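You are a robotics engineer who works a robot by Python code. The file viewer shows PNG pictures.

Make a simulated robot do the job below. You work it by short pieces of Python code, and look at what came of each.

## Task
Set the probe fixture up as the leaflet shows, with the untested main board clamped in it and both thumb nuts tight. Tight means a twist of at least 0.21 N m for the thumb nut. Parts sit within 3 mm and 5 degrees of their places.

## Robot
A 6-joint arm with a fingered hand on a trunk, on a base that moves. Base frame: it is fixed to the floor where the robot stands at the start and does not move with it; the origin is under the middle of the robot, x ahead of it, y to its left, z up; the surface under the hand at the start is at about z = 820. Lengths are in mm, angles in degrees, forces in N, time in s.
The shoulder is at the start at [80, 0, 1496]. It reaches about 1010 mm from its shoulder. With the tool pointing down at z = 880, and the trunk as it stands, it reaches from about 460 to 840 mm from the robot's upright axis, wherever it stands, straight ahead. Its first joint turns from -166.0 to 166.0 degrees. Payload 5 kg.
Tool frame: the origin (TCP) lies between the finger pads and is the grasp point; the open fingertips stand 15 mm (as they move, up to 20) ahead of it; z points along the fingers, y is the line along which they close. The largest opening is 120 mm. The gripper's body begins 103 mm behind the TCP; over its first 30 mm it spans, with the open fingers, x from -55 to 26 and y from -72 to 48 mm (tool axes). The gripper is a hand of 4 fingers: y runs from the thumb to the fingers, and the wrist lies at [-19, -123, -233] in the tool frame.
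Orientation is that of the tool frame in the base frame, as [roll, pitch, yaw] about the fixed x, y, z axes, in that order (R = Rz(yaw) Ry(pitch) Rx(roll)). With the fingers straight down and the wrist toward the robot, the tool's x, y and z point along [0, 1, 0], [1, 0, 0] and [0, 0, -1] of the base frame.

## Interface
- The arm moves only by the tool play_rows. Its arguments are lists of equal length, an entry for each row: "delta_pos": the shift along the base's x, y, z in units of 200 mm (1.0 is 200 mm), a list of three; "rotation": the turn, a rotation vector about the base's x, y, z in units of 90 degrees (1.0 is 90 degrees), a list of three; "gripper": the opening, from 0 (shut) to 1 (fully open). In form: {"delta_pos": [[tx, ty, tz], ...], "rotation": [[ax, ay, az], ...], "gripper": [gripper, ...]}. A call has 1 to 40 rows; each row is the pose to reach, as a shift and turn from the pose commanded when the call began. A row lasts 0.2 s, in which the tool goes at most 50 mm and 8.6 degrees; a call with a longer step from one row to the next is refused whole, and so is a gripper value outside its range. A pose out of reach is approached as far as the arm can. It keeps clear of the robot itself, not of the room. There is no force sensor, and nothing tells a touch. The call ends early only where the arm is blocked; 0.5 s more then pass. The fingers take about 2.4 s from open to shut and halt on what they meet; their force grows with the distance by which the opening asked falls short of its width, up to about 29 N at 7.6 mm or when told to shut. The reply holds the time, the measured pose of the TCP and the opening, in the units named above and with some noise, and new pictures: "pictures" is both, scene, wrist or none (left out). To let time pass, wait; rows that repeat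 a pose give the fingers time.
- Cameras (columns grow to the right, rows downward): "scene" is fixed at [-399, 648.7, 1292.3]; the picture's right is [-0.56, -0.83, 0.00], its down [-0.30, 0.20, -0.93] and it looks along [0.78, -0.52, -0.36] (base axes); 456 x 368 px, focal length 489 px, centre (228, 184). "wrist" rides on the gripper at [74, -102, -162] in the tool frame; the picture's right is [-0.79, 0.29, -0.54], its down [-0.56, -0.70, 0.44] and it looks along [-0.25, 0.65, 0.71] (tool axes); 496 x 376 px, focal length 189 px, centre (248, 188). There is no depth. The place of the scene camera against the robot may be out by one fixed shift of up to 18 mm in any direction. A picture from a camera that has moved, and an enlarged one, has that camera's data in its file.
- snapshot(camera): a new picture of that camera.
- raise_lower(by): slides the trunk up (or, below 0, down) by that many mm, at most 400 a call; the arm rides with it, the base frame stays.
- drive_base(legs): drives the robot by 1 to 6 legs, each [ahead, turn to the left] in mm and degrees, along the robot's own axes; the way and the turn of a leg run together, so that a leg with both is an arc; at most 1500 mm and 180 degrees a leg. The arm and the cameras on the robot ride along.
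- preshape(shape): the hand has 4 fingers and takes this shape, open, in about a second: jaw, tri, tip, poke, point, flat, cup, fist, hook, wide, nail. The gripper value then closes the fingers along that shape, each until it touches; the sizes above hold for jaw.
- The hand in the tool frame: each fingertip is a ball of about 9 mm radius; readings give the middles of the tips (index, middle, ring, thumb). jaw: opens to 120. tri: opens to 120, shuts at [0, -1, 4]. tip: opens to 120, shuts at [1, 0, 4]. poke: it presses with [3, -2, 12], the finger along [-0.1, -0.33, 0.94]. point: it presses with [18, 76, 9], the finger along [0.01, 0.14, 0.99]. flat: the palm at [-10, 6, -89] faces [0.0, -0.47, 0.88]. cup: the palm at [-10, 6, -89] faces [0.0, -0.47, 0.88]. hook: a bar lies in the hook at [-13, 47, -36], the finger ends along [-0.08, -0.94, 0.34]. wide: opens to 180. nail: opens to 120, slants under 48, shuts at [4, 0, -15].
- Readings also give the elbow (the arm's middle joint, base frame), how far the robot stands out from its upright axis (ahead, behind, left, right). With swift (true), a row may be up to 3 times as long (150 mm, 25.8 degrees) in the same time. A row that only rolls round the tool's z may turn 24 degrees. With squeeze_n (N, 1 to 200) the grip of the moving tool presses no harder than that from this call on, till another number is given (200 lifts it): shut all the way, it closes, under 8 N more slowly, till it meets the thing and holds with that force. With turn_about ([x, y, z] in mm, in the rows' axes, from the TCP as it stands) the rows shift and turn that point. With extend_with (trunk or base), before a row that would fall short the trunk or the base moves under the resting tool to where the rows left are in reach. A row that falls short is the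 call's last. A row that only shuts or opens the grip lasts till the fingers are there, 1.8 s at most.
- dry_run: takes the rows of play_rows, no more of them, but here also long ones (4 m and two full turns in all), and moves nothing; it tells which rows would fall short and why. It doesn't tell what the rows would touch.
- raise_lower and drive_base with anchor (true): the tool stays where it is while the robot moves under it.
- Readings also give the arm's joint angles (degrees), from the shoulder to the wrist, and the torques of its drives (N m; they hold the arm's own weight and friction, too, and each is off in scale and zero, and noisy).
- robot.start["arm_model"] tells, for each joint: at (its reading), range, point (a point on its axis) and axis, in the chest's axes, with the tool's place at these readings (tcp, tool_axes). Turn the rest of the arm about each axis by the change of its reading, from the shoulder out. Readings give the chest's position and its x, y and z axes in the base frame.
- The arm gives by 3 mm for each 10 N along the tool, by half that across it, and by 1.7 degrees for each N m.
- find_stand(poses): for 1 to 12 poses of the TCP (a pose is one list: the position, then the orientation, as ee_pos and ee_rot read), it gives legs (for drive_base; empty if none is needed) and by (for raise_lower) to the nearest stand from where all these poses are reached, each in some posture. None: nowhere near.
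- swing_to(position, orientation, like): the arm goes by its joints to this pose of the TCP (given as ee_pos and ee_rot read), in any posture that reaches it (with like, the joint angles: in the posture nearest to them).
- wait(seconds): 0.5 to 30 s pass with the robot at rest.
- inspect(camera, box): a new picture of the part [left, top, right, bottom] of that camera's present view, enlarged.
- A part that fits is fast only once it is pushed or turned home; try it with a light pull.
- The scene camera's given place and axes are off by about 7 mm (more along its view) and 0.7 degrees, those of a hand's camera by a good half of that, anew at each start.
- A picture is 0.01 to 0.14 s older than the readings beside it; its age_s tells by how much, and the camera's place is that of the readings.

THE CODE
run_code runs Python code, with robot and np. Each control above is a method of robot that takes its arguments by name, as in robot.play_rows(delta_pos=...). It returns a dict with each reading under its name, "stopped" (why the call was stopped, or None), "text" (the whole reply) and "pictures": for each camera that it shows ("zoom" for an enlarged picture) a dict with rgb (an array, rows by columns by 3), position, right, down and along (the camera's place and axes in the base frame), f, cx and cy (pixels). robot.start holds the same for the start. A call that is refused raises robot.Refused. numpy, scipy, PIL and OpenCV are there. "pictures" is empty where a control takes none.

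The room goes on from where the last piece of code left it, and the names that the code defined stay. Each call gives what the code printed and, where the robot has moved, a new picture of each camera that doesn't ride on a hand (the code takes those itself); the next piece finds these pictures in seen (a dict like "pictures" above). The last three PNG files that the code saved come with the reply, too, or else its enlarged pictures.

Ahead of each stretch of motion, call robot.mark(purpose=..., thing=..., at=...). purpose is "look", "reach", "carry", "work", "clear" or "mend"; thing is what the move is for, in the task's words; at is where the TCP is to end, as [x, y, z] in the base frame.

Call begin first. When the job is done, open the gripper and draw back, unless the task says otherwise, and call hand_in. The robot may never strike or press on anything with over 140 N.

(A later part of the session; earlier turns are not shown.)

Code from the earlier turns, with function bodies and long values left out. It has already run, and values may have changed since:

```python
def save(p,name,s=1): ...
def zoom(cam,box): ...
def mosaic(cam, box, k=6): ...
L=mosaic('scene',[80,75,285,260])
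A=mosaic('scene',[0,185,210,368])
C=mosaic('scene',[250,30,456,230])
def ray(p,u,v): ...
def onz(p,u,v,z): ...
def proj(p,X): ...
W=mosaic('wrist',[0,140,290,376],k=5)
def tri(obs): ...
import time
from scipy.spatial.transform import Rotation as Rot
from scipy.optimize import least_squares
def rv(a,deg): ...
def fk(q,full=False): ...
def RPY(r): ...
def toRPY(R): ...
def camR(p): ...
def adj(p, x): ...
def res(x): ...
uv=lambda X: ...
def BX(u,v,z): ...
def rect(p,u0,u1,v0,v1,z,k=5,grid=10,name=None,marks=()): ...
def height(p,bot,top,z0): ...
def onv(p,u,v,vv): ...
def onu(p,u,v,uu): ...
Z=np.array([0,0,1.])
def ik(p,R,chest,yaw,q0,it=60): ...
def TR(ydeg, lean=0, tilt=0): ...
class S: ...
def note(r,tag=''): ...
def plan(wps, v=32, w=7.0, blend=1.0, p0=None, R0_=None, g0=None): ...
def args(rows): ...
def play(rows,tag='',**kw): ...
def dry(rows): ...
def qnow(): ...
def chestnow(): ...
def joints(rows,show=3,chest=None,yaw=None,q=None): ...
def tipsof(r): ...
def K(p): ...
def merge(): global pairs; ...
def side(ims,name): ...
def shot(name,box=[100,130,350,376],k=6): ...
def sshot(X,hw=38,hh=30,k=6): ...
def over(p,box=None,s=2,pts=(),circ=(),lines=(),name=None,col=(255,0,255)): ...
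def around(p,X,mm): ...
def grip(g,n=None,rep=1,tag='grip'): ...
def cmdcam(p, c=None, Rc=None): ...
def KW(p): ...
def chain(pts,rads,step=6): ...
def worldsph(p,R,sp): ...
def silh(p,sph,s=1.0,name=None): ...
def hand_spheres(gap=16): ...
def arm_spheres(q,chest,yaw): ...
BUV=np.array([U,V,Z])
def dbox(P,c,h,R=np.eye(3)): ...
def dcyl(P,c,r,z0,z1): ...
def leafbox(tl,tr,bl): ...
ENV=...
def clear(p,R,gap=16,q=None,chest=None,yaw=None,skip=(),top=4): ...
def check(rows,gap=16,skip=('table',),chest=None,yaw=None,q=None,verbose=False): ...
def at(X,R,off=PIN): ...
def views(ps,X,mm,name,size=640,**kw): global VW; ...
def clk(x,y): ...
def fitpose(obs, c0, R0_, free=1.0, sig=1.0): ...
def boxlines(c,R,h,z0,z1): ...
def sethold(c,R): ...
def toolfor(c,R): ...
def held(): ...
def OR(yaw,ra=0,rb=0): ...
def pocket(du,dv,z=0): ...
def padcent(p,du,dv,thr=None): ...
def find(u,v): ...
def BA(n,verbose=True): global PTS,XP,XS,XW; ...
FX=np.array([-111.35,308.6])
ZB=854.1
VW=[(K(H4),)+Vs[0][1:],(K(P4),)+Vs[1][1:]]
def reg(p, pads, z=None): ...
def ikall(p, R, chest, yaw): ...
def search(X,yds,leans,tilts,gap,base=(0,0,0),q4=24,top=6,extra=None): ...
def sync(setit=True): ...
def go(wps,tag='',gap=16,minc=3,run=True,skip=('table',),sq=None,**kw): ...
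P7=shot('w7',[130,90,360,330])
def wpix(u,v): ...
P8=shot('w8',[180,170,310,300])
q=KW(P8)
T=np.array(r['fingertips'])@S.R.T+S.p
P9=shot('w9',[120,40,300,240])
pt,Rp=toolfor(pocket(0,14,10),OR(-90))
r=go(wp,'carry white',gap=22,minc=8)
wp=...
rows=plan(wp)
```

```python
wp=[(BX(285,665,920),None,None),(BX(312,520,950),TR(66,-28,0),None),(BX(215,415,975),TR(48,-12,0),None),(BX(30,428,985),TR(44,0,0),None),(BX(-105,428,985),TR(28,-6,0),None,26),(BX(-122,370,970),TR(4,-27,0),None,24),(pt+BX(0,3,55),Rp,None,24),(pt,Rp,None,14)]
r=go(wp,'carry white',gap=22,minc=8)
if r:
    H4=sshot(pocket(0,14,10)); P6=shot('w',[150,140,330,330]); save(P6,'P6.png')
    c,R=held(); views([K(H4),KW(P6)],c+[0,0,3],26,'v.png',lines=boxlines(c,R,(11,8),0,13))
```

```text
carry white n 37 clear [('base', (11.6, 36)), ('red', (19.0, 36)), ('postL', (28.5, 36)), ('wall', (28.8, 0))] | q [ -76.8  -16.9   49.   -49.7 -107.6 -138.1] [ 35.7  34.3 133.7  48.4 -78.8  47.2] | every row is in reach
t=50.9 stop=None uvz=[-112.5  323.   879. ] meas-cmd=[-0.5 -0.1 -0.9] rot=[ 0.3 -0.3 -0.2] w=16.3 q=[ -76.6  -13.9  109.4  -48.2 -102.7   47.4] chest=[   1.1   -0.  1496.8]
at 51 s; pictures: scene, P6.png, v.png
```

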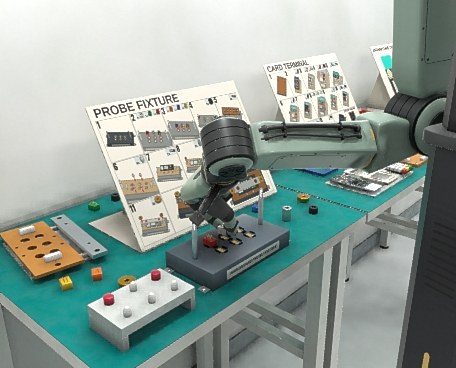

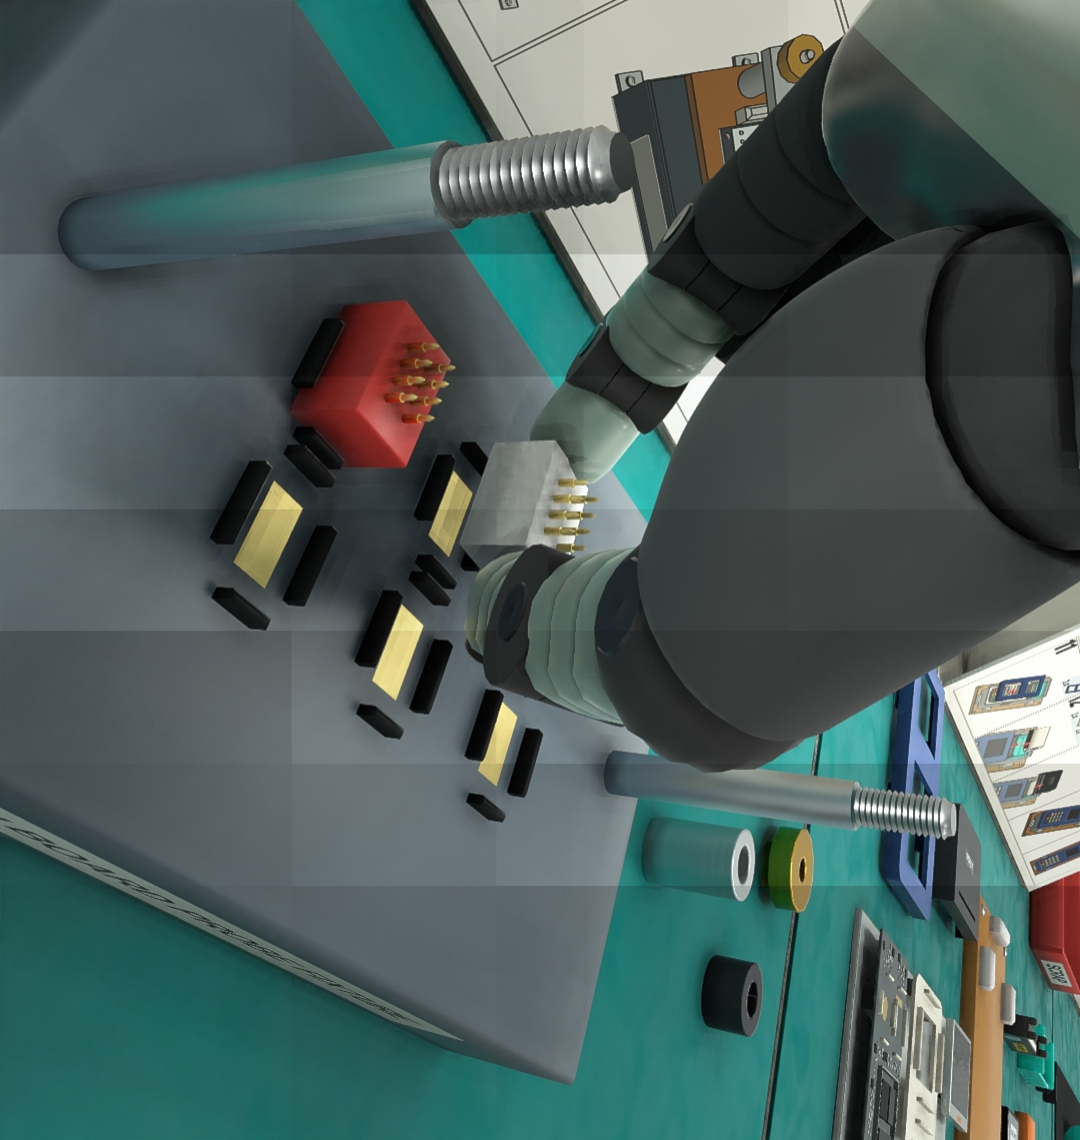

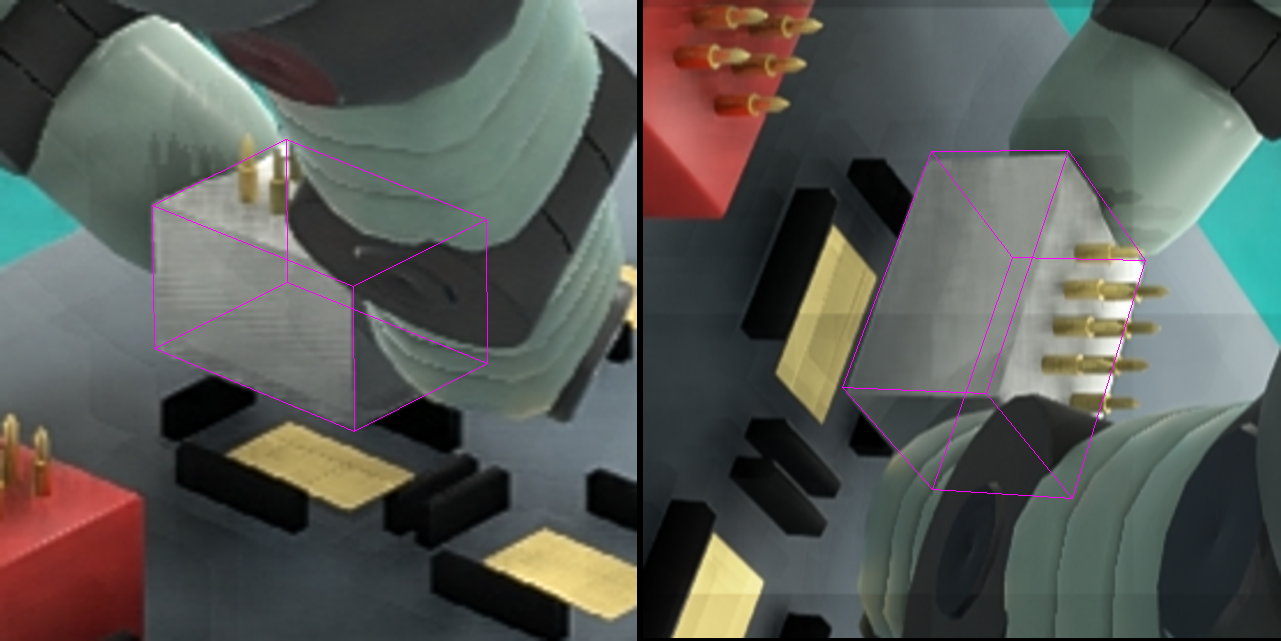

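```python
q=reg(P6,[(-40,-14),(0,14)])
for du,dv in [(-40,-14),(0,14),(0,-14)]: print(np.round(uv(onz(q,*padcent(q,du,dv),ZB)-pocket(du,dv)),2).tolist())
VW[1]=(q,)+VW[1][1:]
c,R=fitpose([((-11,-8,13),(153,206)),((-11,-8,0),(155,347)),((11,-8,0),(355,431)),((-11,-8,13),(1066,154)),((-11,-8,0),(933,157)),((11,-8,0),(844,394))],c,OR(-90),free=0.2)
print(uv(c-pocket(0,14)))
```

```text
reg shift [0.03, 0.97, 0.0]
[0.02, -0.06, 0.0]
[-0.02, 0.06, 0.0]
[0.32, -0.01, 0.0]
fit c [-109.57, 324.21, 863.21] rot(u,v,z) [ 0.5 -1.5  0.6] shift2 [0.  0.  0.1] res 1.0
[1.8 1.6 9.1]
at 51 s; pictures: none, as the robot has not moved
```

```python
def pnp(q,obs,sp=1.5,sr=0.3):
    def res(x):
        c=adj(q,x); return np.r_[np.concatenate([(proj(c,X)-np.array(px))/s for X,px,s in obs]),x[:3]/sr,x[3:]/sp]
    s=least_squares(res,np.zeros(6),loss='soft_l1'); c=adj(q,s.x)
    print('pnp res',np.round(s.fun[:-6],1).tolist(),'x',np.round(s.x,2).tolist()); return c
def carry(q0,q1,X):
    # a point fixed to the hand, seen with camera q0, when the camera really is q1
    return q1['position']+camR(q1)@camR(q0).T@(X-q0['position'])
TOPL=BX(FX[0]-91.8,FX[1]+0.2,931.6); TOPR=BX(FX[0]+92,FX[1]-0.1,931.6)
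obs=[(pocket(du,dv),padcent(q,du,dv),0.5) for du,dv in [(-40,-14),(0,14)]]+[(TOPL,(622,162),1.5),(TOPR,(953,818),1.5),(pocket(110,-60),(574,1084),2)]
q1=pnp(KW(P6),obs); c0,R0h=held(); print(uv(carry(KW(P6),q1,c0)-pocket(0,14)))
VW[1]=(q1,)+VW[1][1:]
c,R=fitpose([((-11,-8,13),(153,206)),((-11,-8,0),(155,347)),((11,-8,0),(355,431)),((-11,-8,13),(1066,154)),((-11,-8,0),(933,157)),((11,-8,0),(844,394))],c0,OR(-90),free=0.2)
print(uv(c-pocket(0,14)))
```

```text
pnp res [0.2, -0.0, -0.1, -0.8, -0.3, 0.5, -0.6, 0.8, 1.2, 1.7] x [0.0, 0.3, 0.41, -0.69, -0.17, 1.47]
[0.9 1.2 9.4]
fit c [-109.92, 323.81, 863.44] rot(u,v,z) [ 0.5 -1.5  0.2] shift2 [ 0.1 -0.1  0.1] res 0.7
[1.4 1.2 9.3]
at 51 s; pictures: none, as the robot has not moved
```

```python
r=go([(S.p+BX(-1.0,-1.1,-4),None,None,4),(S.p+BX(-1.0,-1.1,-8.2),None,None,2)],'seat white',gap=22,minc=0,blend=0.7); print(r['fingertips'])
H4=sshot(pocket(0,14,10)); P6=shot('w',[150,140,330,330]); q=reg(P6,[(-40,-14),(0,-14)][:1])
views([K(H4),q],pocket(0,14,5),26,'v.png',lines=boxlines(pocket(0,14),OR(90),(11,8),0,13))
```

```text
seat white n 6 clear [('base', (3.4, 5)), ('red', (15.8, 4)), ('postL', (21.4, 5)), ('postR', (72.9, 0))] | q [ -77.   -13.8  107.8  -48.  -102.9   47.3] [ -76.8  -13.8  109.2  -47.8 -102.2   48.4] | every row is in reach
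t=52.4 stop=None uvz=[-114.1  322.1  870.9] meas-cmd=[-1.   0.1 -0.8] rot=[ 0.3 -0.3 -0.2] w=16.0 q=[ -76.9  -13.8  107.9  -48.  -102.    48.6] chest=[   1.2   -0.1 1496.8]
[[1.9, 18.0, 5.9], [-9.9, -4.1, -63.4], [-32.8, -7.0, -72.6], [1.1, -19.4, 3.4]]
reg shift [-0.18, 1.14, 0.0]
at 52 s; pictures: scene, v.png
```

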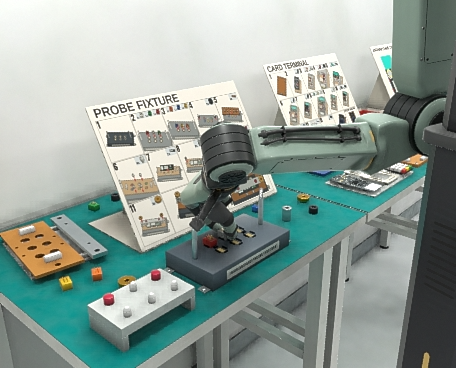

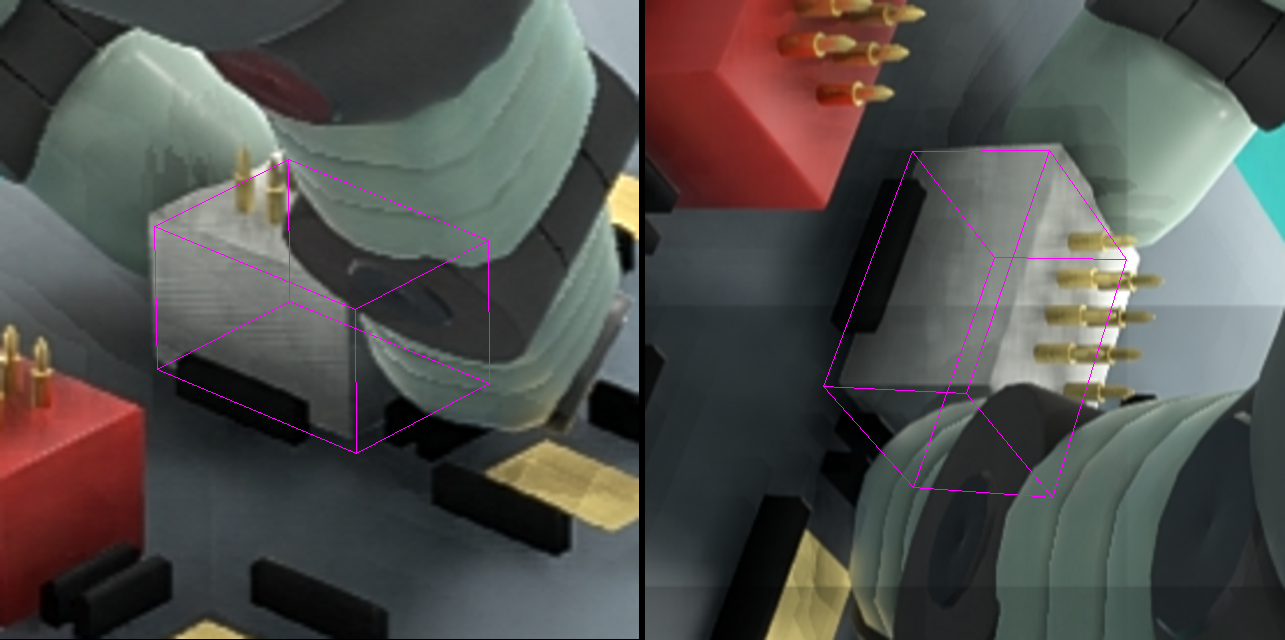

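```python
robot.mark(purpose='clear',thing='white probe block',at=(S.p+[0,0,80]).tolist())
r=grip(0.23)
H4=sshot(pocket(0,14,10)); P6=shot('w',[150,140,330,330]); q=reg(P6,[(-40,-14)])
views([K(H4),q],pocket(0,14,5),26,'v.png',lines=boxlines(pocket(0,14),OR(90),(11,8),0,13))
print('green'); o=search(BX(-162.5,689,832.5),[-95,-90,-86,-83,-80],range(10,26,2),[0,3],28,q4=22,top=8)
side([rect(K(p),-185,-140,665,710,833.6,k=12,grid=5) for p in (A,W)],'r.png')
```

```text
t=53.9 stop=None uvz=[-114.1  322.   870.9] meas-cmd=[-1.1  0.  -0.8] rot=[ 0.3 -0.3 -0.2] w=28.5 q=[ -76.9  -13.8  107.9  -48.  -102.    48.6] chest=[   1.1   -0.  1496.8]
[[1.1, 22.7, 5.6], [-10.9, -5.0, -56.4], [-33.0, -8.3, -66.2], [1.1, -23.6, 4.4]]
reg shift [-0.22, 1.16, 0.0]
green
(-90, 16, 0, 1489) [-44.2  44.2  22.5 -40.1 -78.4 138. ] [('leaf', 7.0), ('brace', 8.5), ('wall', 23.7)]
(-95, 16, 0, 1471) [-44.2  46.   22.5 -38.6 -82.7 140.6] [('brace', 6.5), ('leaf', 8.4), ('wall', 14.3)]
(-80, 16, 0, 1523) [-43.7  41.   22.4 -43.1 -69.6 133. ] [('leaf', 5.5), ('brace', 7.9), ('wall', 43.0)]
(-86, 16, 0, 1504) [-44.1  42.9  22.4 -41.3 -74.9 136. ] [('leaf', 5.3), ('brace', 8.6), ('wall', 31.4)]
(-95, 14, 0, 1464) [-43.8  46.8  22.5 -37.4 -84.2 138.4] [('leaf', 5.2), ('wall', 7.7), ('brace', 9.9)]
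(-90, 14, 0, 1483) [-43.8  45.1  22.5 -38.9 -79.9 135.8] [('leaf', 4.9), ('brace', 12.4), ('wall', 17.1)]
(-83, 18, 0, 1520) [-44.2  41.   22.4 -43.6 -70.7 136.9] [('brace', 4.9), ('leaf', 7.5), ('wall', 43.8)]
(-90, 18, 0, 1495) [-44.5  43.3  22.5 -41.4 -76.9 140.4] [('brace', 4.5), ('leaf', 9.5), ('wall', 30.3)]
at 54 s; pictures: scene, v.png, r.png
```

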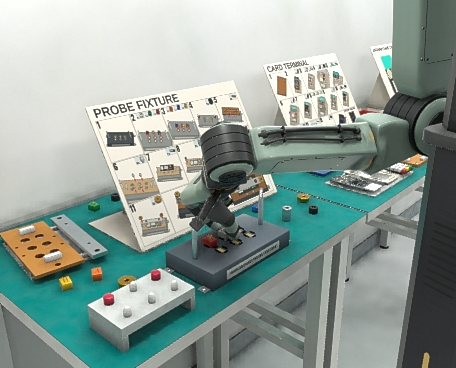

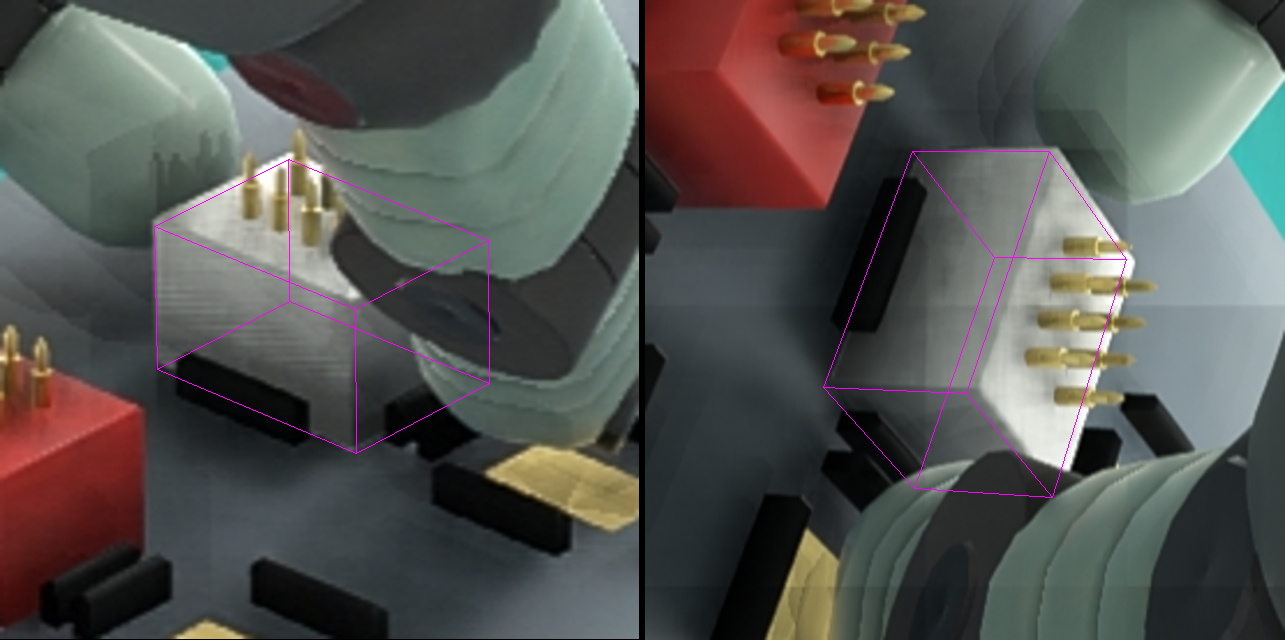

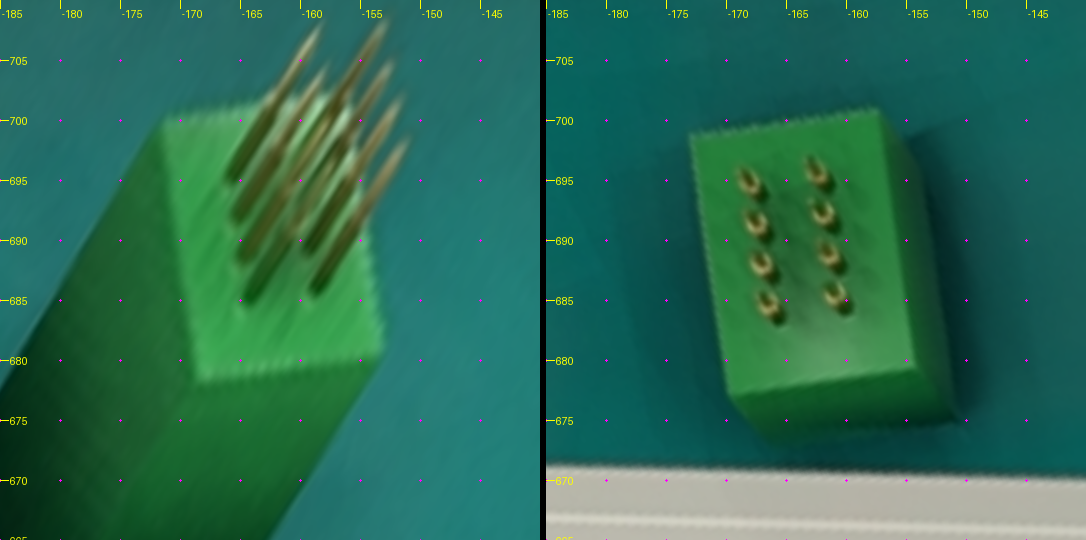

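```python
q=KW(P9)
for c in [(359,478),(560,295),(745,120),(870,0)]: print(uv(onu(q,*c,123)))
for c in [(384,222),(460,155),(570,52),(625,0)]: print(uv(onu(KW(P7),(c[0]/2-130)*6,(c[1]/2-90)*6,123)))
print('left brace',uv(onz(K(L),255,830,824)),uv(onz(K(L),50,893,822)))
u0=uv(onz(K(L),255,830,824))[0]
print([uv(onu(K(L),*c,u0)) for c in [(255,830),(262,765)]])
u1=uv(onz(K(C),113,665,824)); print('leaf2 brace',u1,[uv(onu(K(C),*c,u1[0])) for c in [(113,665),(188,480)]])
```

```text
[123.  610.2 823.6]
[123.  592.3 885.7]
[123.  579.9 926.5]
[123.  573.2 948.1]
[123.  609.3 825.7]
[123.  589.3 896.6]
[123.  568.6 963.5]
[123.  561.2 987.1]
left brace [-135.9  616.7  824. ] [-216.2  632.   822. ]
[array([-135.9,  616.7,  824. ]), array([-135.9,  608.3,  853.4])]
leaf2 brace [544.7 721.7 824. ] [array([544.7, 721.7, 824. ]), array([544.7, 674.3, 936.5])]
at 54 s; pictures: none, as the robot has not moved
```

```python
ENV['brace']=lambda P:np.minimum(*[np.maximum(np.maximum(np.abs(P[:,0]-u)-2,((P[:,1]-v)*0.958+(P[:,2]-824)*0.287)),np.maximum(P[:,2]-1035,(v-178+0.56*(P[:,2]-821))-P[:,1])) for u,v in ((-135,617),(122,610))])
ENV['foot']=lambda P:dbox(P,np.array([-7,532,822]),np.array([211,95,2]),rv(Z,-1.6))
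ENV['white']=lambda P:dbox(P,np.array([FX[0],FX[1]+14,864]),np.array([8,11,10]))
ENV['plate']=lambda P:dbox(P,np.array([-340,585,835]),np.array([65,106,15]),rv(Z,-8.5))
ENV['blackA']=lambda P:dcyl(P,(-95.4,699),11,820,834.5); ENV['sleeveA']=lambda P:dcyl(P,(-25.5,680),10,820,850)
from functools import lru_cache
HS={}
def dists(p,R,gap,q,c,y,skip,extra=None):
    if gap not in HS: HS[gap]=hand_spheres(gap)
    hs=HS[gap] if extra is None else np.vstack([HS[gap],extra])
    sp=np.vstack([worldsph(p,R,hs),arm_spheres(q,c,y)]); P=sp[:,:3]@BUV.T
    return np.array([(f(P)-sp[:,3]).min() for k,f in ENV.items() if k not in skip])
def par(p,R):
    # (u,v,z,yaw,lean,tilt)
    M=TR(0).T@R; e=Rot.from_matrix(M).as_euler('ZYX',degrees=True); return np.r_[uv(p),-e[0],e[1],e[2]]
def unpar(x): return BX(*x[:3]),TR(*x[3:6])
def optpath(start,mids,end,gap,want=25,skip=('table',),n=6,it=12,q0=None,chest=None,yaw=None,extra=None,j2min=-15,fixtilt=True):
    c,y=chestnow(); c=c if chest is None else chest; y=y if yaw is None else yaw; q0=qnow() if q0 is None else q0
    m0=np.array(mids,float); k=5 if fixtilt else 6
    def full(x): m=m0.copy(); m[:,:k]=x.reshape(-1,k); return np.vstack([start,m,end])
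    sc=np.array([1,1,1,3.5,3.5,3.5])
    def res(x,show=False):
        Wp=full(x); q=q0; out=[]; mn=99
        for a,b in zip(Wp[:-1],Wp[1:]):
            out+=list((b-a)*sc/60)
            for t in np.arange(1,n+1)/n:
                p,R=unpar(a+(b-a)*t); q,e=ik(p,R,c,y,q,8)
                d=dists(p,R,gap,q,c,y,skip,extra); mn=min(mn,d.min())
                out+=list(np.maximum(want-d,0)/3)+[e/2,max(0,abs(q[4])-109),max(0,j2min-q[1]),max(0,24-q[2]),max(0,q[2]-142),max(0,abs(q[5])-165),max(0,abs(q[3])-155),max(0,25-abs(q[4]))/3]
        if show: print('min clear',round(mn,1))
        return np.array(out)
    s=least_squares(res,m0[:,:k].ravel(),diff_step=None,x_scale=np.tile(1/sc[:k],len(m0)),max_nfev=it,jac=lambda x:np.array([(res(x+h)-res(x-h))/(2*h.max()) for h in np.diag(np.tile(1.5/sc[:k],len(m0)))]).T)
    res(s.x,True); Wp=full(s.x); print(np.round(Wp).astype(int).tolist()); return Wp
Xg=BX(-163,689.5,832.8); Rg=TR(-86,19,0)
t0=time.time()
st_=par(S.p+[0,0,70],S.R); en=par(at(Xg+[0,0,20],Rg),Rg); print(st_,en)
Wp=optpath(st_,[[-260,430,1020,-25,-5,0],[-290,600,1040,-60,10,0],[-230,690,960,-80,18,0]],en,28)
print(time.time()-t0)
```

```text
[-113.   322.   941.7   -4.   -33.    -0. ] [-162.8  687.1  856.2  -86.    19.     0. ]
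min clear 6.6
[[-113, 322, 942, -4, -33, 0], [-232, 453, 992, -14, -16, 0], [-300, 581, 1038, -35, -7, 0], [-295, 681, 958, -74, 5, 0], [-163, 687, 856, -86, 19, 0]]
21.132673501968384
at 54 s; pictures: none, as the robot has not moved
```

```python
def wps(Wp,g=None,v=None): return [unpar(x)+((g,) if v is None else (g,v)) for x in Wp]
rows=plan([(S.p+[0,0,15],None,None,10)]+wps(Wp[:-1])+wps(Wp[-1:],None,20)+[(at(Xg,Rg),Rg,None,8)]); qs=check(rows,28,verbose=True)
```

```text
0 [-113.   322.   872.3] [ -77.   -13.8  107.9  -47.8 -102.3   48.4] [('white', -0.7), ('base', 4.0), ('red', 17.3)]
1 [-113.   322.   877.2] [ -77.   -13.8  108.7  -47.9 -102.8   47.7] [('white', -0.7), ('base', 8.9), ('red', 18.9)]
2 [-113.   322.   890.8] [ -77.   -13.8  111.   -48.4 -104.4   46. ] [('white', 5.2), ('base', 22.5), ('red', 24.6)]
3 [-113.5  322.5  916.3] [ -77.   -13.5  115.1  -49.2 -107.2   42.6] [('white', 29.0), ('red', 40.1), ('base', 48.0)]
4 [-120.1  329.8  940. ] [ -76.   -12.   118.1  -49.8 -109.2   39.5] [('white', 53.0), ('postL', 55.6), ('red', 56.8)]
5 [-137.5  348.9  951.9] [ -73.6   -8.7  117.9  -49.  -109.2   38.5] [('postL', 48.1), ('red', 64.4), ('white', 66.2)]
6 [-157.9  371.2  960.5] [ -71.2   -5.   116.5  -47.7 -108.8   38.6] [('postL', 47.5), ('red', 72.9), ('white', 82.1)]
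7 [-178.2  393.6  969.1] [ -69.1   -1.2  114.8  -46.2 -108.4   39.3] [('postL', 57.9), ('leaf', 77.4), ('red', 88.6)]
8 [-198.6  416.   977.6] [ -67.3    2.5  112.7  -44.6 -108.    40.4] [('leaf', 62.8), ('brace', 72.6), ('postL', 77.6)]
9 [-218.7  438.6  986.2] [ -65.7    6.3  110.3  -42.9 -107.7   41.9] [('leaf', 47.9), ('brace', 68.6), ('postL', 103.6)]
10 [-236.4  462.7  995.1] [ -64.1   10.3  106.9  -41.9 -107.6   44.2] [('leaf', 33.8), ('brace', 72.5), ('postL', 133.4)]
11 [-251.   488.9 1004.6] [ -62.6   14.8  102.6  -41.6 -108.1   47.5] [('leaf', 25.3), ('brace', 68.9), ('plate', 143.7)]
12 [-265.   515.4 1014.1] [ -61.2   19.3   97.6  -41.3 -108.4   51.2] [('leaf', 27.9), ('brace', 77.7), ('plate', 149.9)]
13 [-278.9  541.9 1023.6] [ -60.    24.    92.2  -40.8 -108.5   55.4] [('leaf', 25.1), ('brace', 86.9), ('wall', 149.3)]
14 [-291.9  567.8 1031.5] [ -58.9   28.5   86.3  -40.3 -108.2   60.3] [('leaf', 25.7), ('brace', 95.4), ('wall', 124.7)]
15 [-298.5  589.4 1029.4] [ -57.9   31.8   80.1  -39.9 -107.3   66.8] [('leaf', 28.5), ('brace', 98.0), ('wall', 105.7)]
16 [-298.6  606.7 1017.4] [ -56.9   34.2   73.6  -39.7 -106.    74.8] [('leaf', 27.7), ('wall', 92.3), ('brace', 95.3)]
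17 [-297.9  623.5 1004. ] [ -56.    36.9   66.5  -39.2 -104.4   83.4] [('leaf', 26.5), ('wall', 80.4), ('brace', 92.7)]
18 [-297.2  640.2  990.6] [ -55.    40.1   58.2  -38.4 -102.4   92.3] [('leaf', 27.7), ('wall', 69.1), ('brace', 91.1)]
19 [-296.5  657.   977.2] [-54.   44.3  48.1 -37.3 -99.6 101.7] [('leaf', 35.4), ('wall', 58.5), ('brace', 90.6)]
20 [-294.5  672.3  963.9] [-53.   49.4  35.7 -36.1 -95.4 111.3] [('wall', 37.9), ('leaf', 44.9), ('brace', 89.7)]
21 [-285.6  680.3  951.3] [-52.1  51.5  29.3 -35.9 -92.1 117.2] [('wall', 27.1), ('leaf', 48.0), ('brace', 81.8)]
22 [-270.7  681.8  939.3] [-51.3  48.8  32.4 -36.5 -91.7 118.6] [('wall', 27.4), ('leaf', 44.1), ('brace', 67.5)]
23 [-255.2  682.6  927.3] [-50.4  46.   35.6 -37.1 -91.1 119.7] [('wall', 29.2), ('leaf', 39.2), ('brace', 59.5)]
24 [-239.6  683.3  915.3] [-49.5  43.5  38.  -37.8 -90.2 121.1] [('wall', 31.0), ('leaf', 35.0), ('plate', 51.0)]
25 [-224.   684.1  903.3] [-48.6  41.4  39.7 -38.4 -89.  122.8] [('wall', 32.8), ('leaf', 34.0), ('plate', 39.7)]
26 [-208.5  684.8  891.3] [-47.6  39.5  40.9 -39.1 -87.5 124.6] [('leaf', 30.4), ('plate', 34.5), ('wall', 34.8)]
27 [-192.9  685.6  879.3] [-46.6  37.8  41.5 -39.8 -85.8 126.6] [('leaf', 22.2), ('brace', 27.3), ('wall', 36.8)]
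28 [-177.5  686.4  867.4] [-45.6  36.3  41.7 -40.6 -83.9 128.7] [('leaf', 14.1), ('brace', 21.0), ('wall', 38.8)]
29 [-166.   686.9  856.5] [-44.9  35.6  40.9 -41.2 -82.  130.8] [('leaf', 8.8), ('brace', 14.4), ('blackA', 32.5)]
30 [-162.9  687.1  847.8] [-44.7  36.   38.4 -41.6 -80.3 132.5] [('leaf', 9.6), ('brace', 11.3), ('blackA', 24.4)]
31 [-162.8  687.1  840.5] [-44.6  37.   35.3 -41.9 -78.7 133.9] [('leaf', 8.3), ('brace', 9.2), ('blackA', 20.0)]
32 [-162.8  687.1  836.7] [-44.6  37.5  33.5 -42.  -77.8 134.8] [('leaf', 7.3), ('brace', 8.1), ('blackA', 18.3)]
33 [-162.8  687.1  836.2] [-44.6  37.6  33.2 -42.1 -77.7 134.9] [('leaf', 7.2), ('brace', 8.0), ('blackA', 18.1)]
clear [('white', (-0.7, 0)), ('base', (4.0, 0)), ('leaf', (7.2, 33)), ('brace', (8.0, 33)), ('red', (17.3, 0))]
q range [ -77.   -13.8   29.3  -49.8 -109.2   38.5] [-44.6  51.5 118.1 -35.9 -77.7 134.9] max step [ 2.4  5.2 12.3  1.6  4.2  9.7] n 34
every row is in reach
at 54 s; pictures: scene
```

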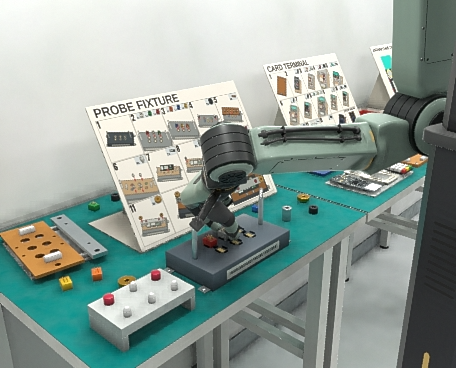

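```python
robot.mark(purpose='reach',thing='green probe block',at=at(Xg,Rg).tolist())
mid=Wp[-2]+(Wp[-1]-Wp[-2])*0.8
r=go([(S.p+[0,0,15],None,None,10)]+wps(Wp[:-1])+wps([mid],None,22),'to green',gap=28,minc=10,skip=('table','white','base'))
H7=mosaic('scene',[20,20,260,260],k=5); H7['id']='s'; c,y=chestnow()
silh(K(H7),np.vstack([worldsph(S.p,S.R,hand_spheres(28)),arm_spheres(qnow(),c,y)]),name='s1.png')
P10=shot('w10',[150,150,330,376]); save(P10,'P10.png')
Hf=sshot(pocket(-20,14,10),30,22); views([K(Hf)],pocket(-20,14,8),40,'v.png',size=900,lines=boxlines(pocket(0,14),OR(90),(11,8),0,13)+boxlines(pocket(-40,14),OR(90),(11,8),0,13))
```

```text
to green n 29 clear [('red', (17.3, 0)), ('leaf', (19.7, 28)), ('postL', (21.9, 0)), ('brace', (25.9, 28))] | q [ -77.   -13.8   29.8  -49.8 -109.2   38.5] [-46.3  51.  118.1 -35.9 -85.4 126.9] | every row is in reach
t=60.1 stop=None uvz=[-189.4  686.9  875.6] meas-cmd=[-0.   1.1 -1. ] rot=[ 0.4  0.1 -0.2] w=28.5 q=[-46.1  37.3  42.3 -39.5 -85.5 126.9] chest=[   1.1    0.3 1496.8]
at 60 s; pictures: scene, s1.png, P10.png, v.png
```

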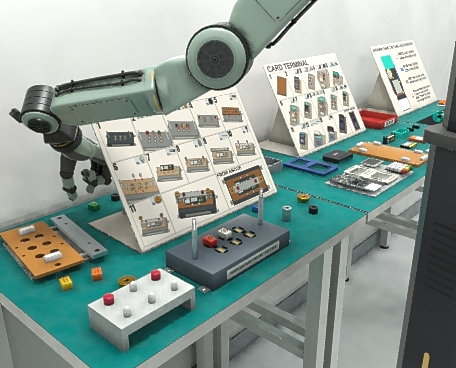

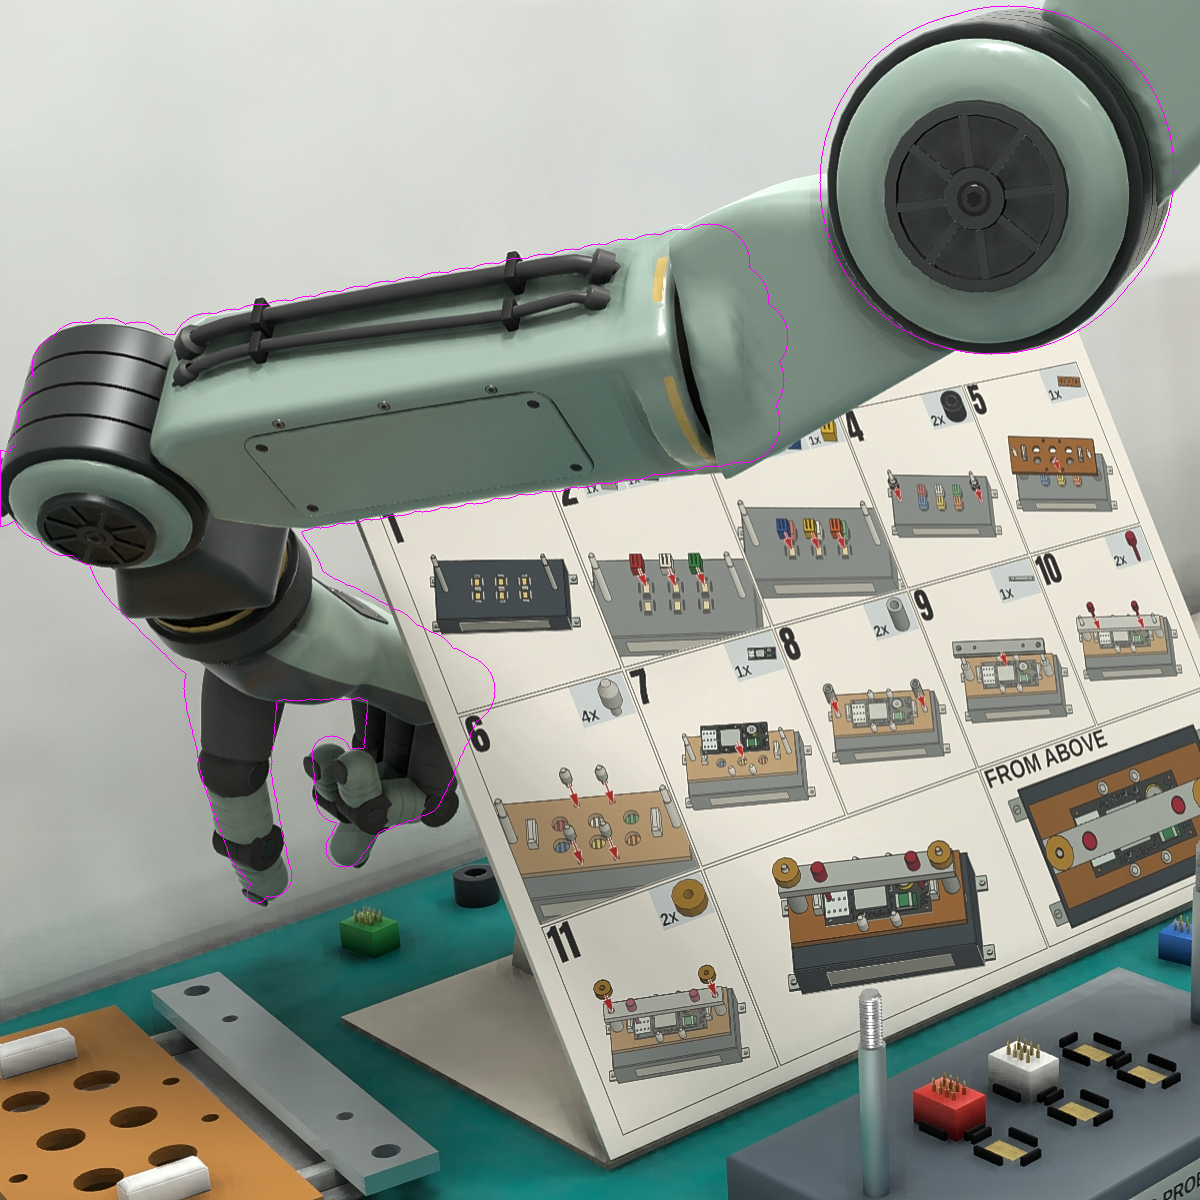

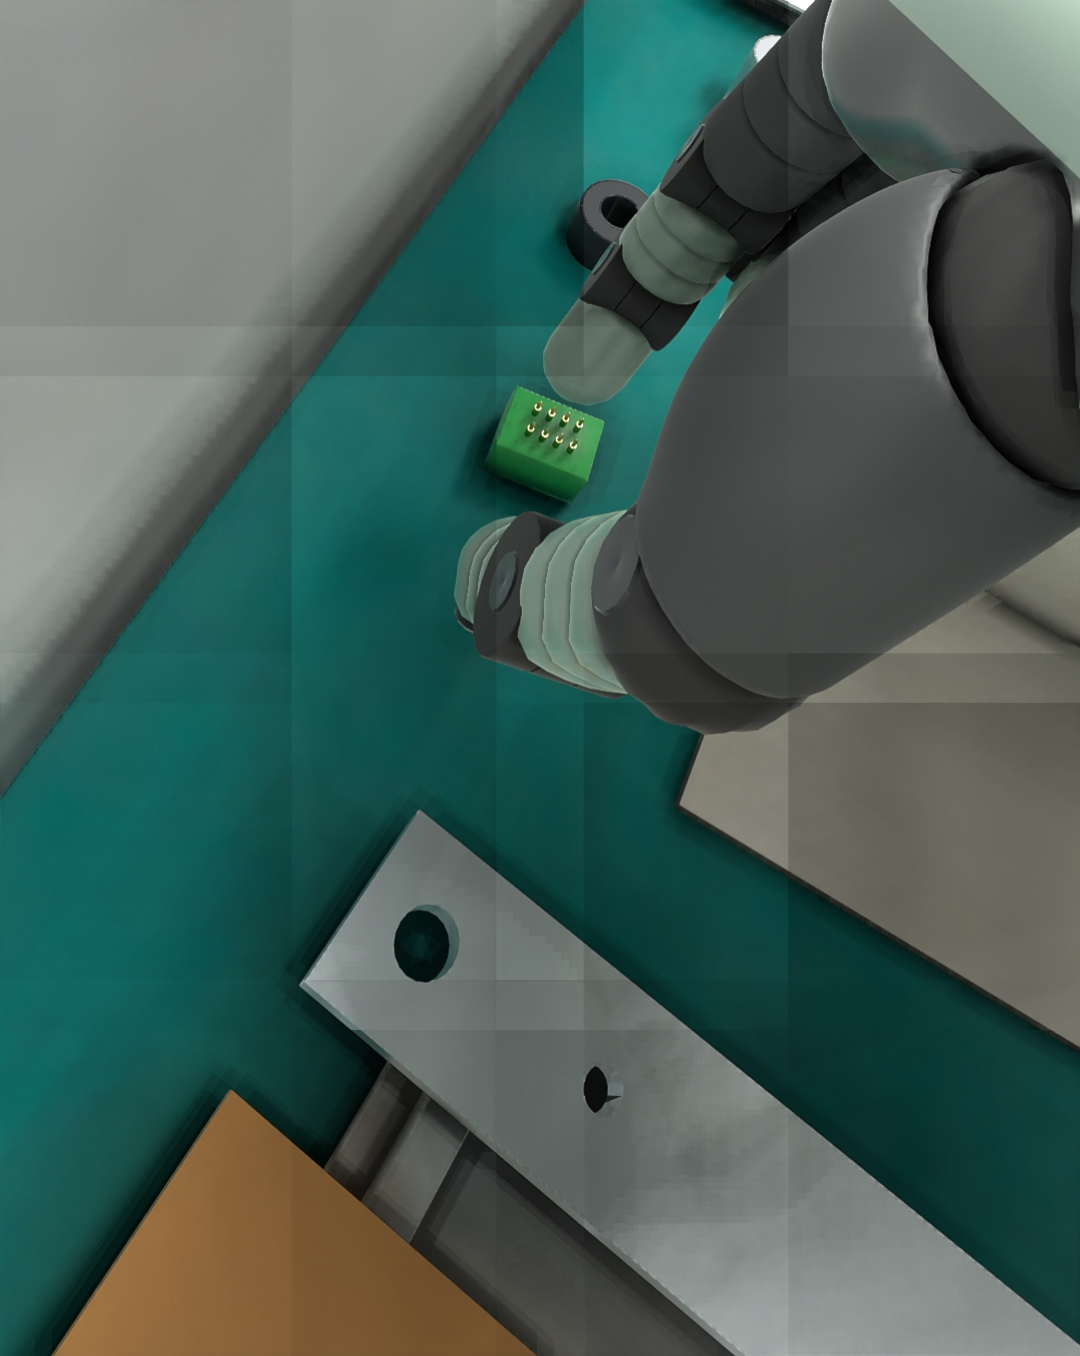

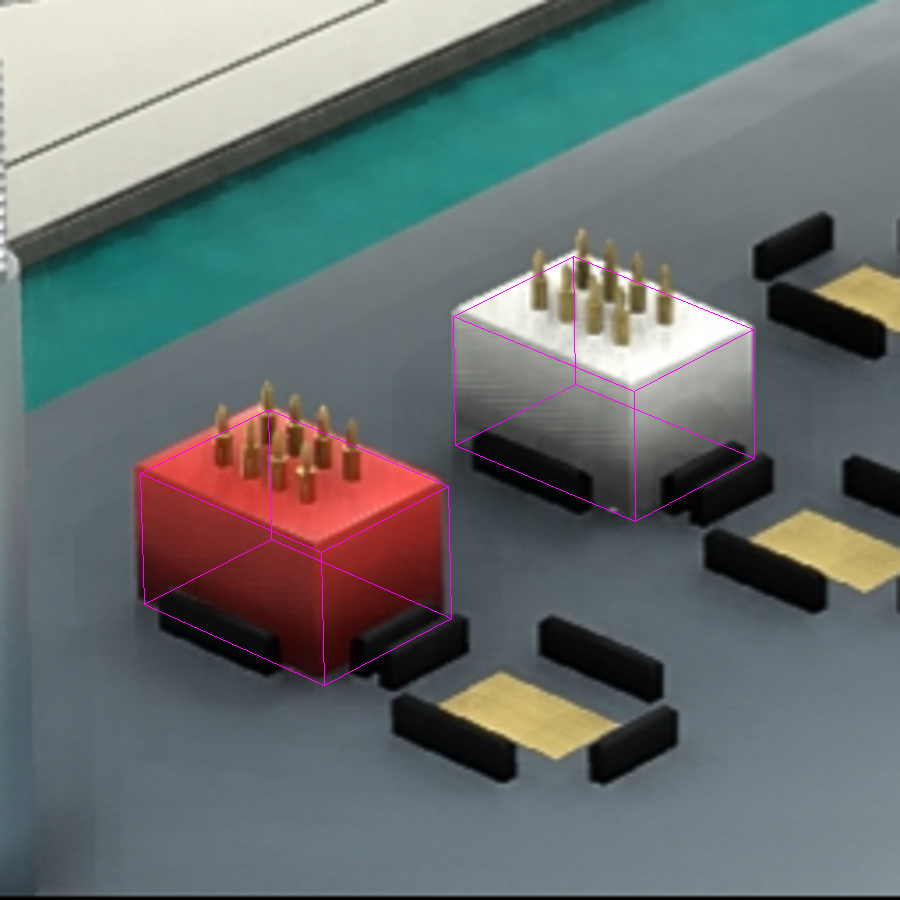

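```python
q=KW(P10)
print('green',[uv(onz(q,*c,833.8)) for c in [(519,387),(604,420)]],'bar hole',uv(onz(q,426,943,840.4)),'black',uv(onz(q,618,208,834.5)))
r=go([(at(Xg+[0,0,18],Rg),Rg,None,12)],'over green',gap=28,minc=5)
P10=shot('w10',[180,170,310,300]); q=KW(P10); T=np.array(r['fingertips'])@S.R.T+S.p; H4=sshot(Xg)
views([K(H4),q],Xg+[0,0,8],36,'v.png',circ=[(T[0],9),(T[3],10)],lines=boxlines(BX(-163,689.5,820.6),OR(97.7),(11,8),0,13))
rect(q,-185,-140,665,710,833.8,k=14,grid=5,name='r.png')
print(np.array(r['joint torques']))
```

```text
green [array([-156.2,  700.1,  833.8]), array([-152.6,  679.2,  833.8])] bar hole [-261.6  667.6  840.4] black [-93.1 701.  834.5]
over green n 6 clear [('leaf', (7.3, 5)), ('brace', (13.2, 5)), ('blackA', (28.7, 5)), ('wall', (37.2, 0))] | q [-46.3  35.2  40.9 -41.4 -85.4 126.9] [-44.6  37.2  42.1 -39.8 -81.7 131.2] | every row is in reach
t=61.6 stop=None uvz=[-162.6  686.8  852.3] meas-cmd=[ 0.2 -0.3 -1.9] rot=[ 0.4  0.1 -0.4] w=28.5 q=[-44.5  35.4  41.  -41.1 -81.8 131.4] chest=[   1.2    0.2 1496.8]
[-0.2 18.   0.1  8.8 -1.   0.1  0. ]
at 62 s; pictures: scene, v.png, r.png
```

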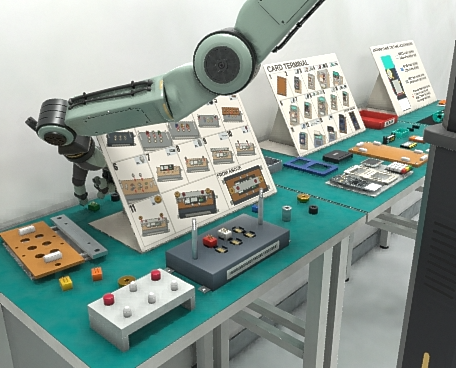

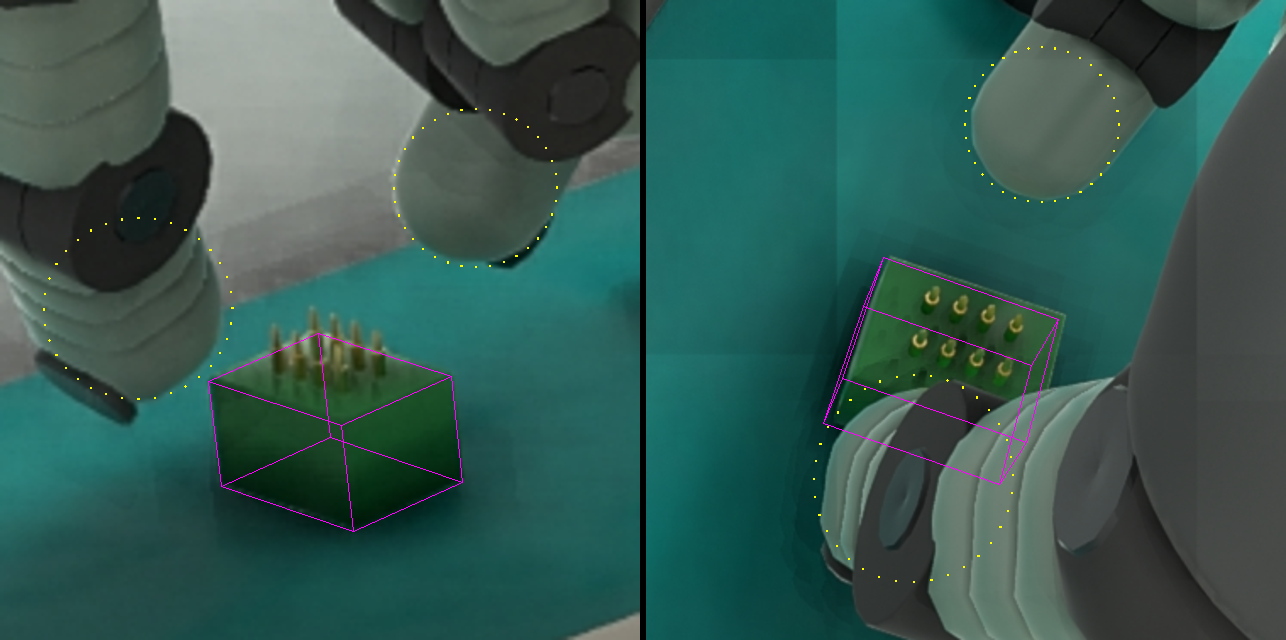

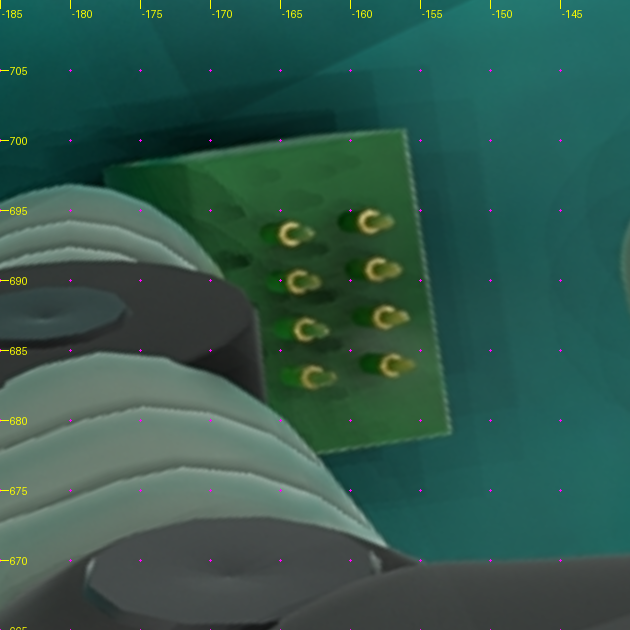

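```python
Xg=BX(-162.3,689.0,832.4)
r=go([(at(Xg,Rg),None,None,6)],'down green',gap=28,minc=4); print(r['fingertips'],r['joint torques'])
P10=shot('w10',[180,170,310,300]); q=KW(P10); T=np.array(r['fingertips'])@S.R.T+S.p; H4=sshot(Xg)
views([K(H4),q],Xg+[0,0,3],36,'v.png',circ=[(T[0],9),(T[3],10)],lines=boxlines(BX(-162.6,689.2,820.6),OR(98.3),(11,8),0,13))
```

```text
down green n 7 clear [('leaf', (6.8, 6)), ('brace', (7.4, 6)), ('blackA', (17.5, 6)), ('foot', (31.7, 6))] | q [-44.6  35.3  33.7 -42.  -81.6 131.3] [-44.6  37.3  40.9 -41.4 -77.8 134.7] | every row is in reach
t=63.1 stop=None uvz=[-162.8  686.7  836.4] meas-cmd=[-0.7  0.2  0.6] rot=[ 0.4  0.1 -0.4] w=28.5 q=[-44.5  37.5  33.8 -41.7 -78.  134.7] chest=[   1.2    0.2 1496.8]
[[1.1, 22.7, 5.6], [-11.1, -3.9, -56.2], [-32.9, -8.0, -64.6], [1.1, -23.6, 4.4]] [-0.95, 18.02, -0.47, 8.74, -0.88, -0.17, -0.03]
at 63 s; pictures: scene, v.png
```

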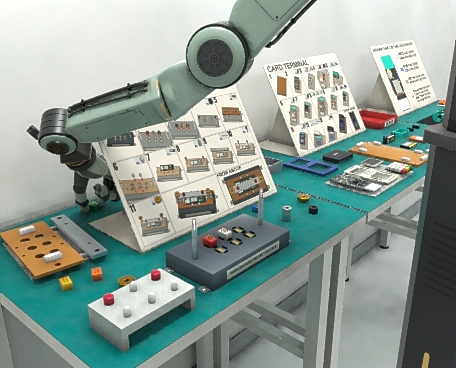

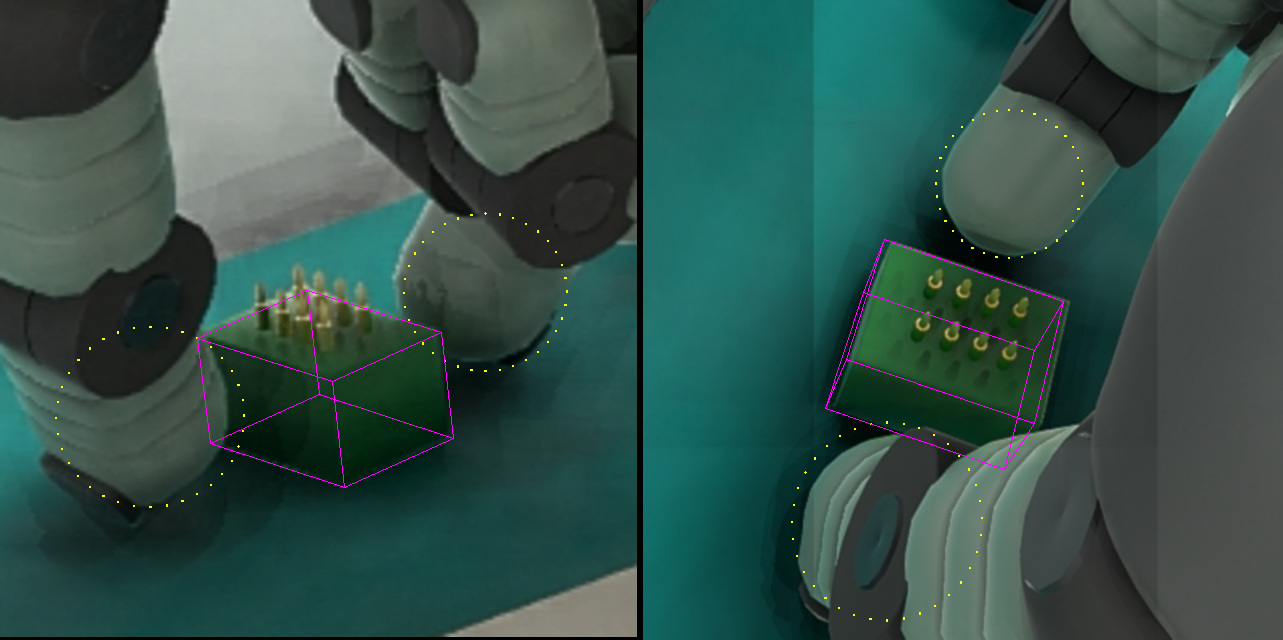

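```python
r=grip(0,6)
robot.mark(purpose='carry',thing='green probe block',at=pocket(40,14,16).tolist())
sethold(BX(-162.3,688.9,820.6),OR(98.3))
r=go([(S.p+[0,0,12],None,None,6)]+wps([mid],None,14),'lift green',gap=16,minc=4); print(r['fingertips'])
P10=shot('w10',[180,170,310,300]); q=KW(P10); H4=sshot(S.p); c,R=held()
views([K(H4),q],c+[0,0,8],26,'v.png',lines=boxlines(c,R,(11,8),0,13))
pt,Rp=toolfor(pocket(40,14,10),OR(270)); print(par(pt,Rp),clear(pt-[0,0,10],Rp,21,top=5))
Wg=optpath(par(S.p,S.R),[list(Wp[3]),list(Wp[2]),[-250,440,1000,0,5,0],[-150,380,980,55,15,0]],par(pt+[0,0,70],Rp),16,it=8)
```

```text
t=64.6 stop=None uvz=[-161.8  688.2  835.7] meas-cmd=[ 0.3  1.6 -0.1] rot=[ 0.4  0.1 -0.4] w=10.1 q=[-44.4  37.6  33.5 -41.7 -77.8 134.8] chest=[   0.8   -0.  1496.8]
[[2.3, 14.5, 5.1], [-11.2, -3.6, -61.6], [-33.5, -8.6, -70.4], [-0.4, -15.5, 4.2]]
lift green n 8 clear [('leaf', (6.9, 0)), ('brace', (7.5, 0)), ('blackA', (21.7, 0)), ('foot', (32.1, 0))] | q [-46.3  36.1  33.6 -42.  -85.4 126.9] [-44.6  37.4  41.9 -39.8 -77.8 134.7] | every row is in reach
t=66.5 stop=None uvz=[-189.7  685.6  876. ] meas-cmd=[-0.3 -0.2 -0.6] rot=[ 0.2  0.1 -0.5] w=9.9 q=[-46.2  37.6  41.6 -39.6 -85.5 127.3] chest=[   1.3    0.1 1496.8]
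[[2.3, 14.5, 5.1], [-11.3, -2.8, -69.2], [-33.3, -4.6, -77.6], [-0.4, -15.5, 4.2]]
[-71.2 324.9 879.3  85.7  19.    0. ] [('white', -4.8), ('base', 1.7), ('postR', 11.2), ('red', 30.8), ('table', 35.7)]
min clear 23.0
[[-189, 686, 877, -84, 16, 0], [-273, 668, 950, -58, -2, 0], [-295, 581, 1001, -29, -11, 0], [-277, 468, 979, 0, -9, 0], [-229, 425, 922, 31, -8, 0], [-71, 325, 949, 86, 19, 0]]
at 67 s; pictures: scene, v.png
```

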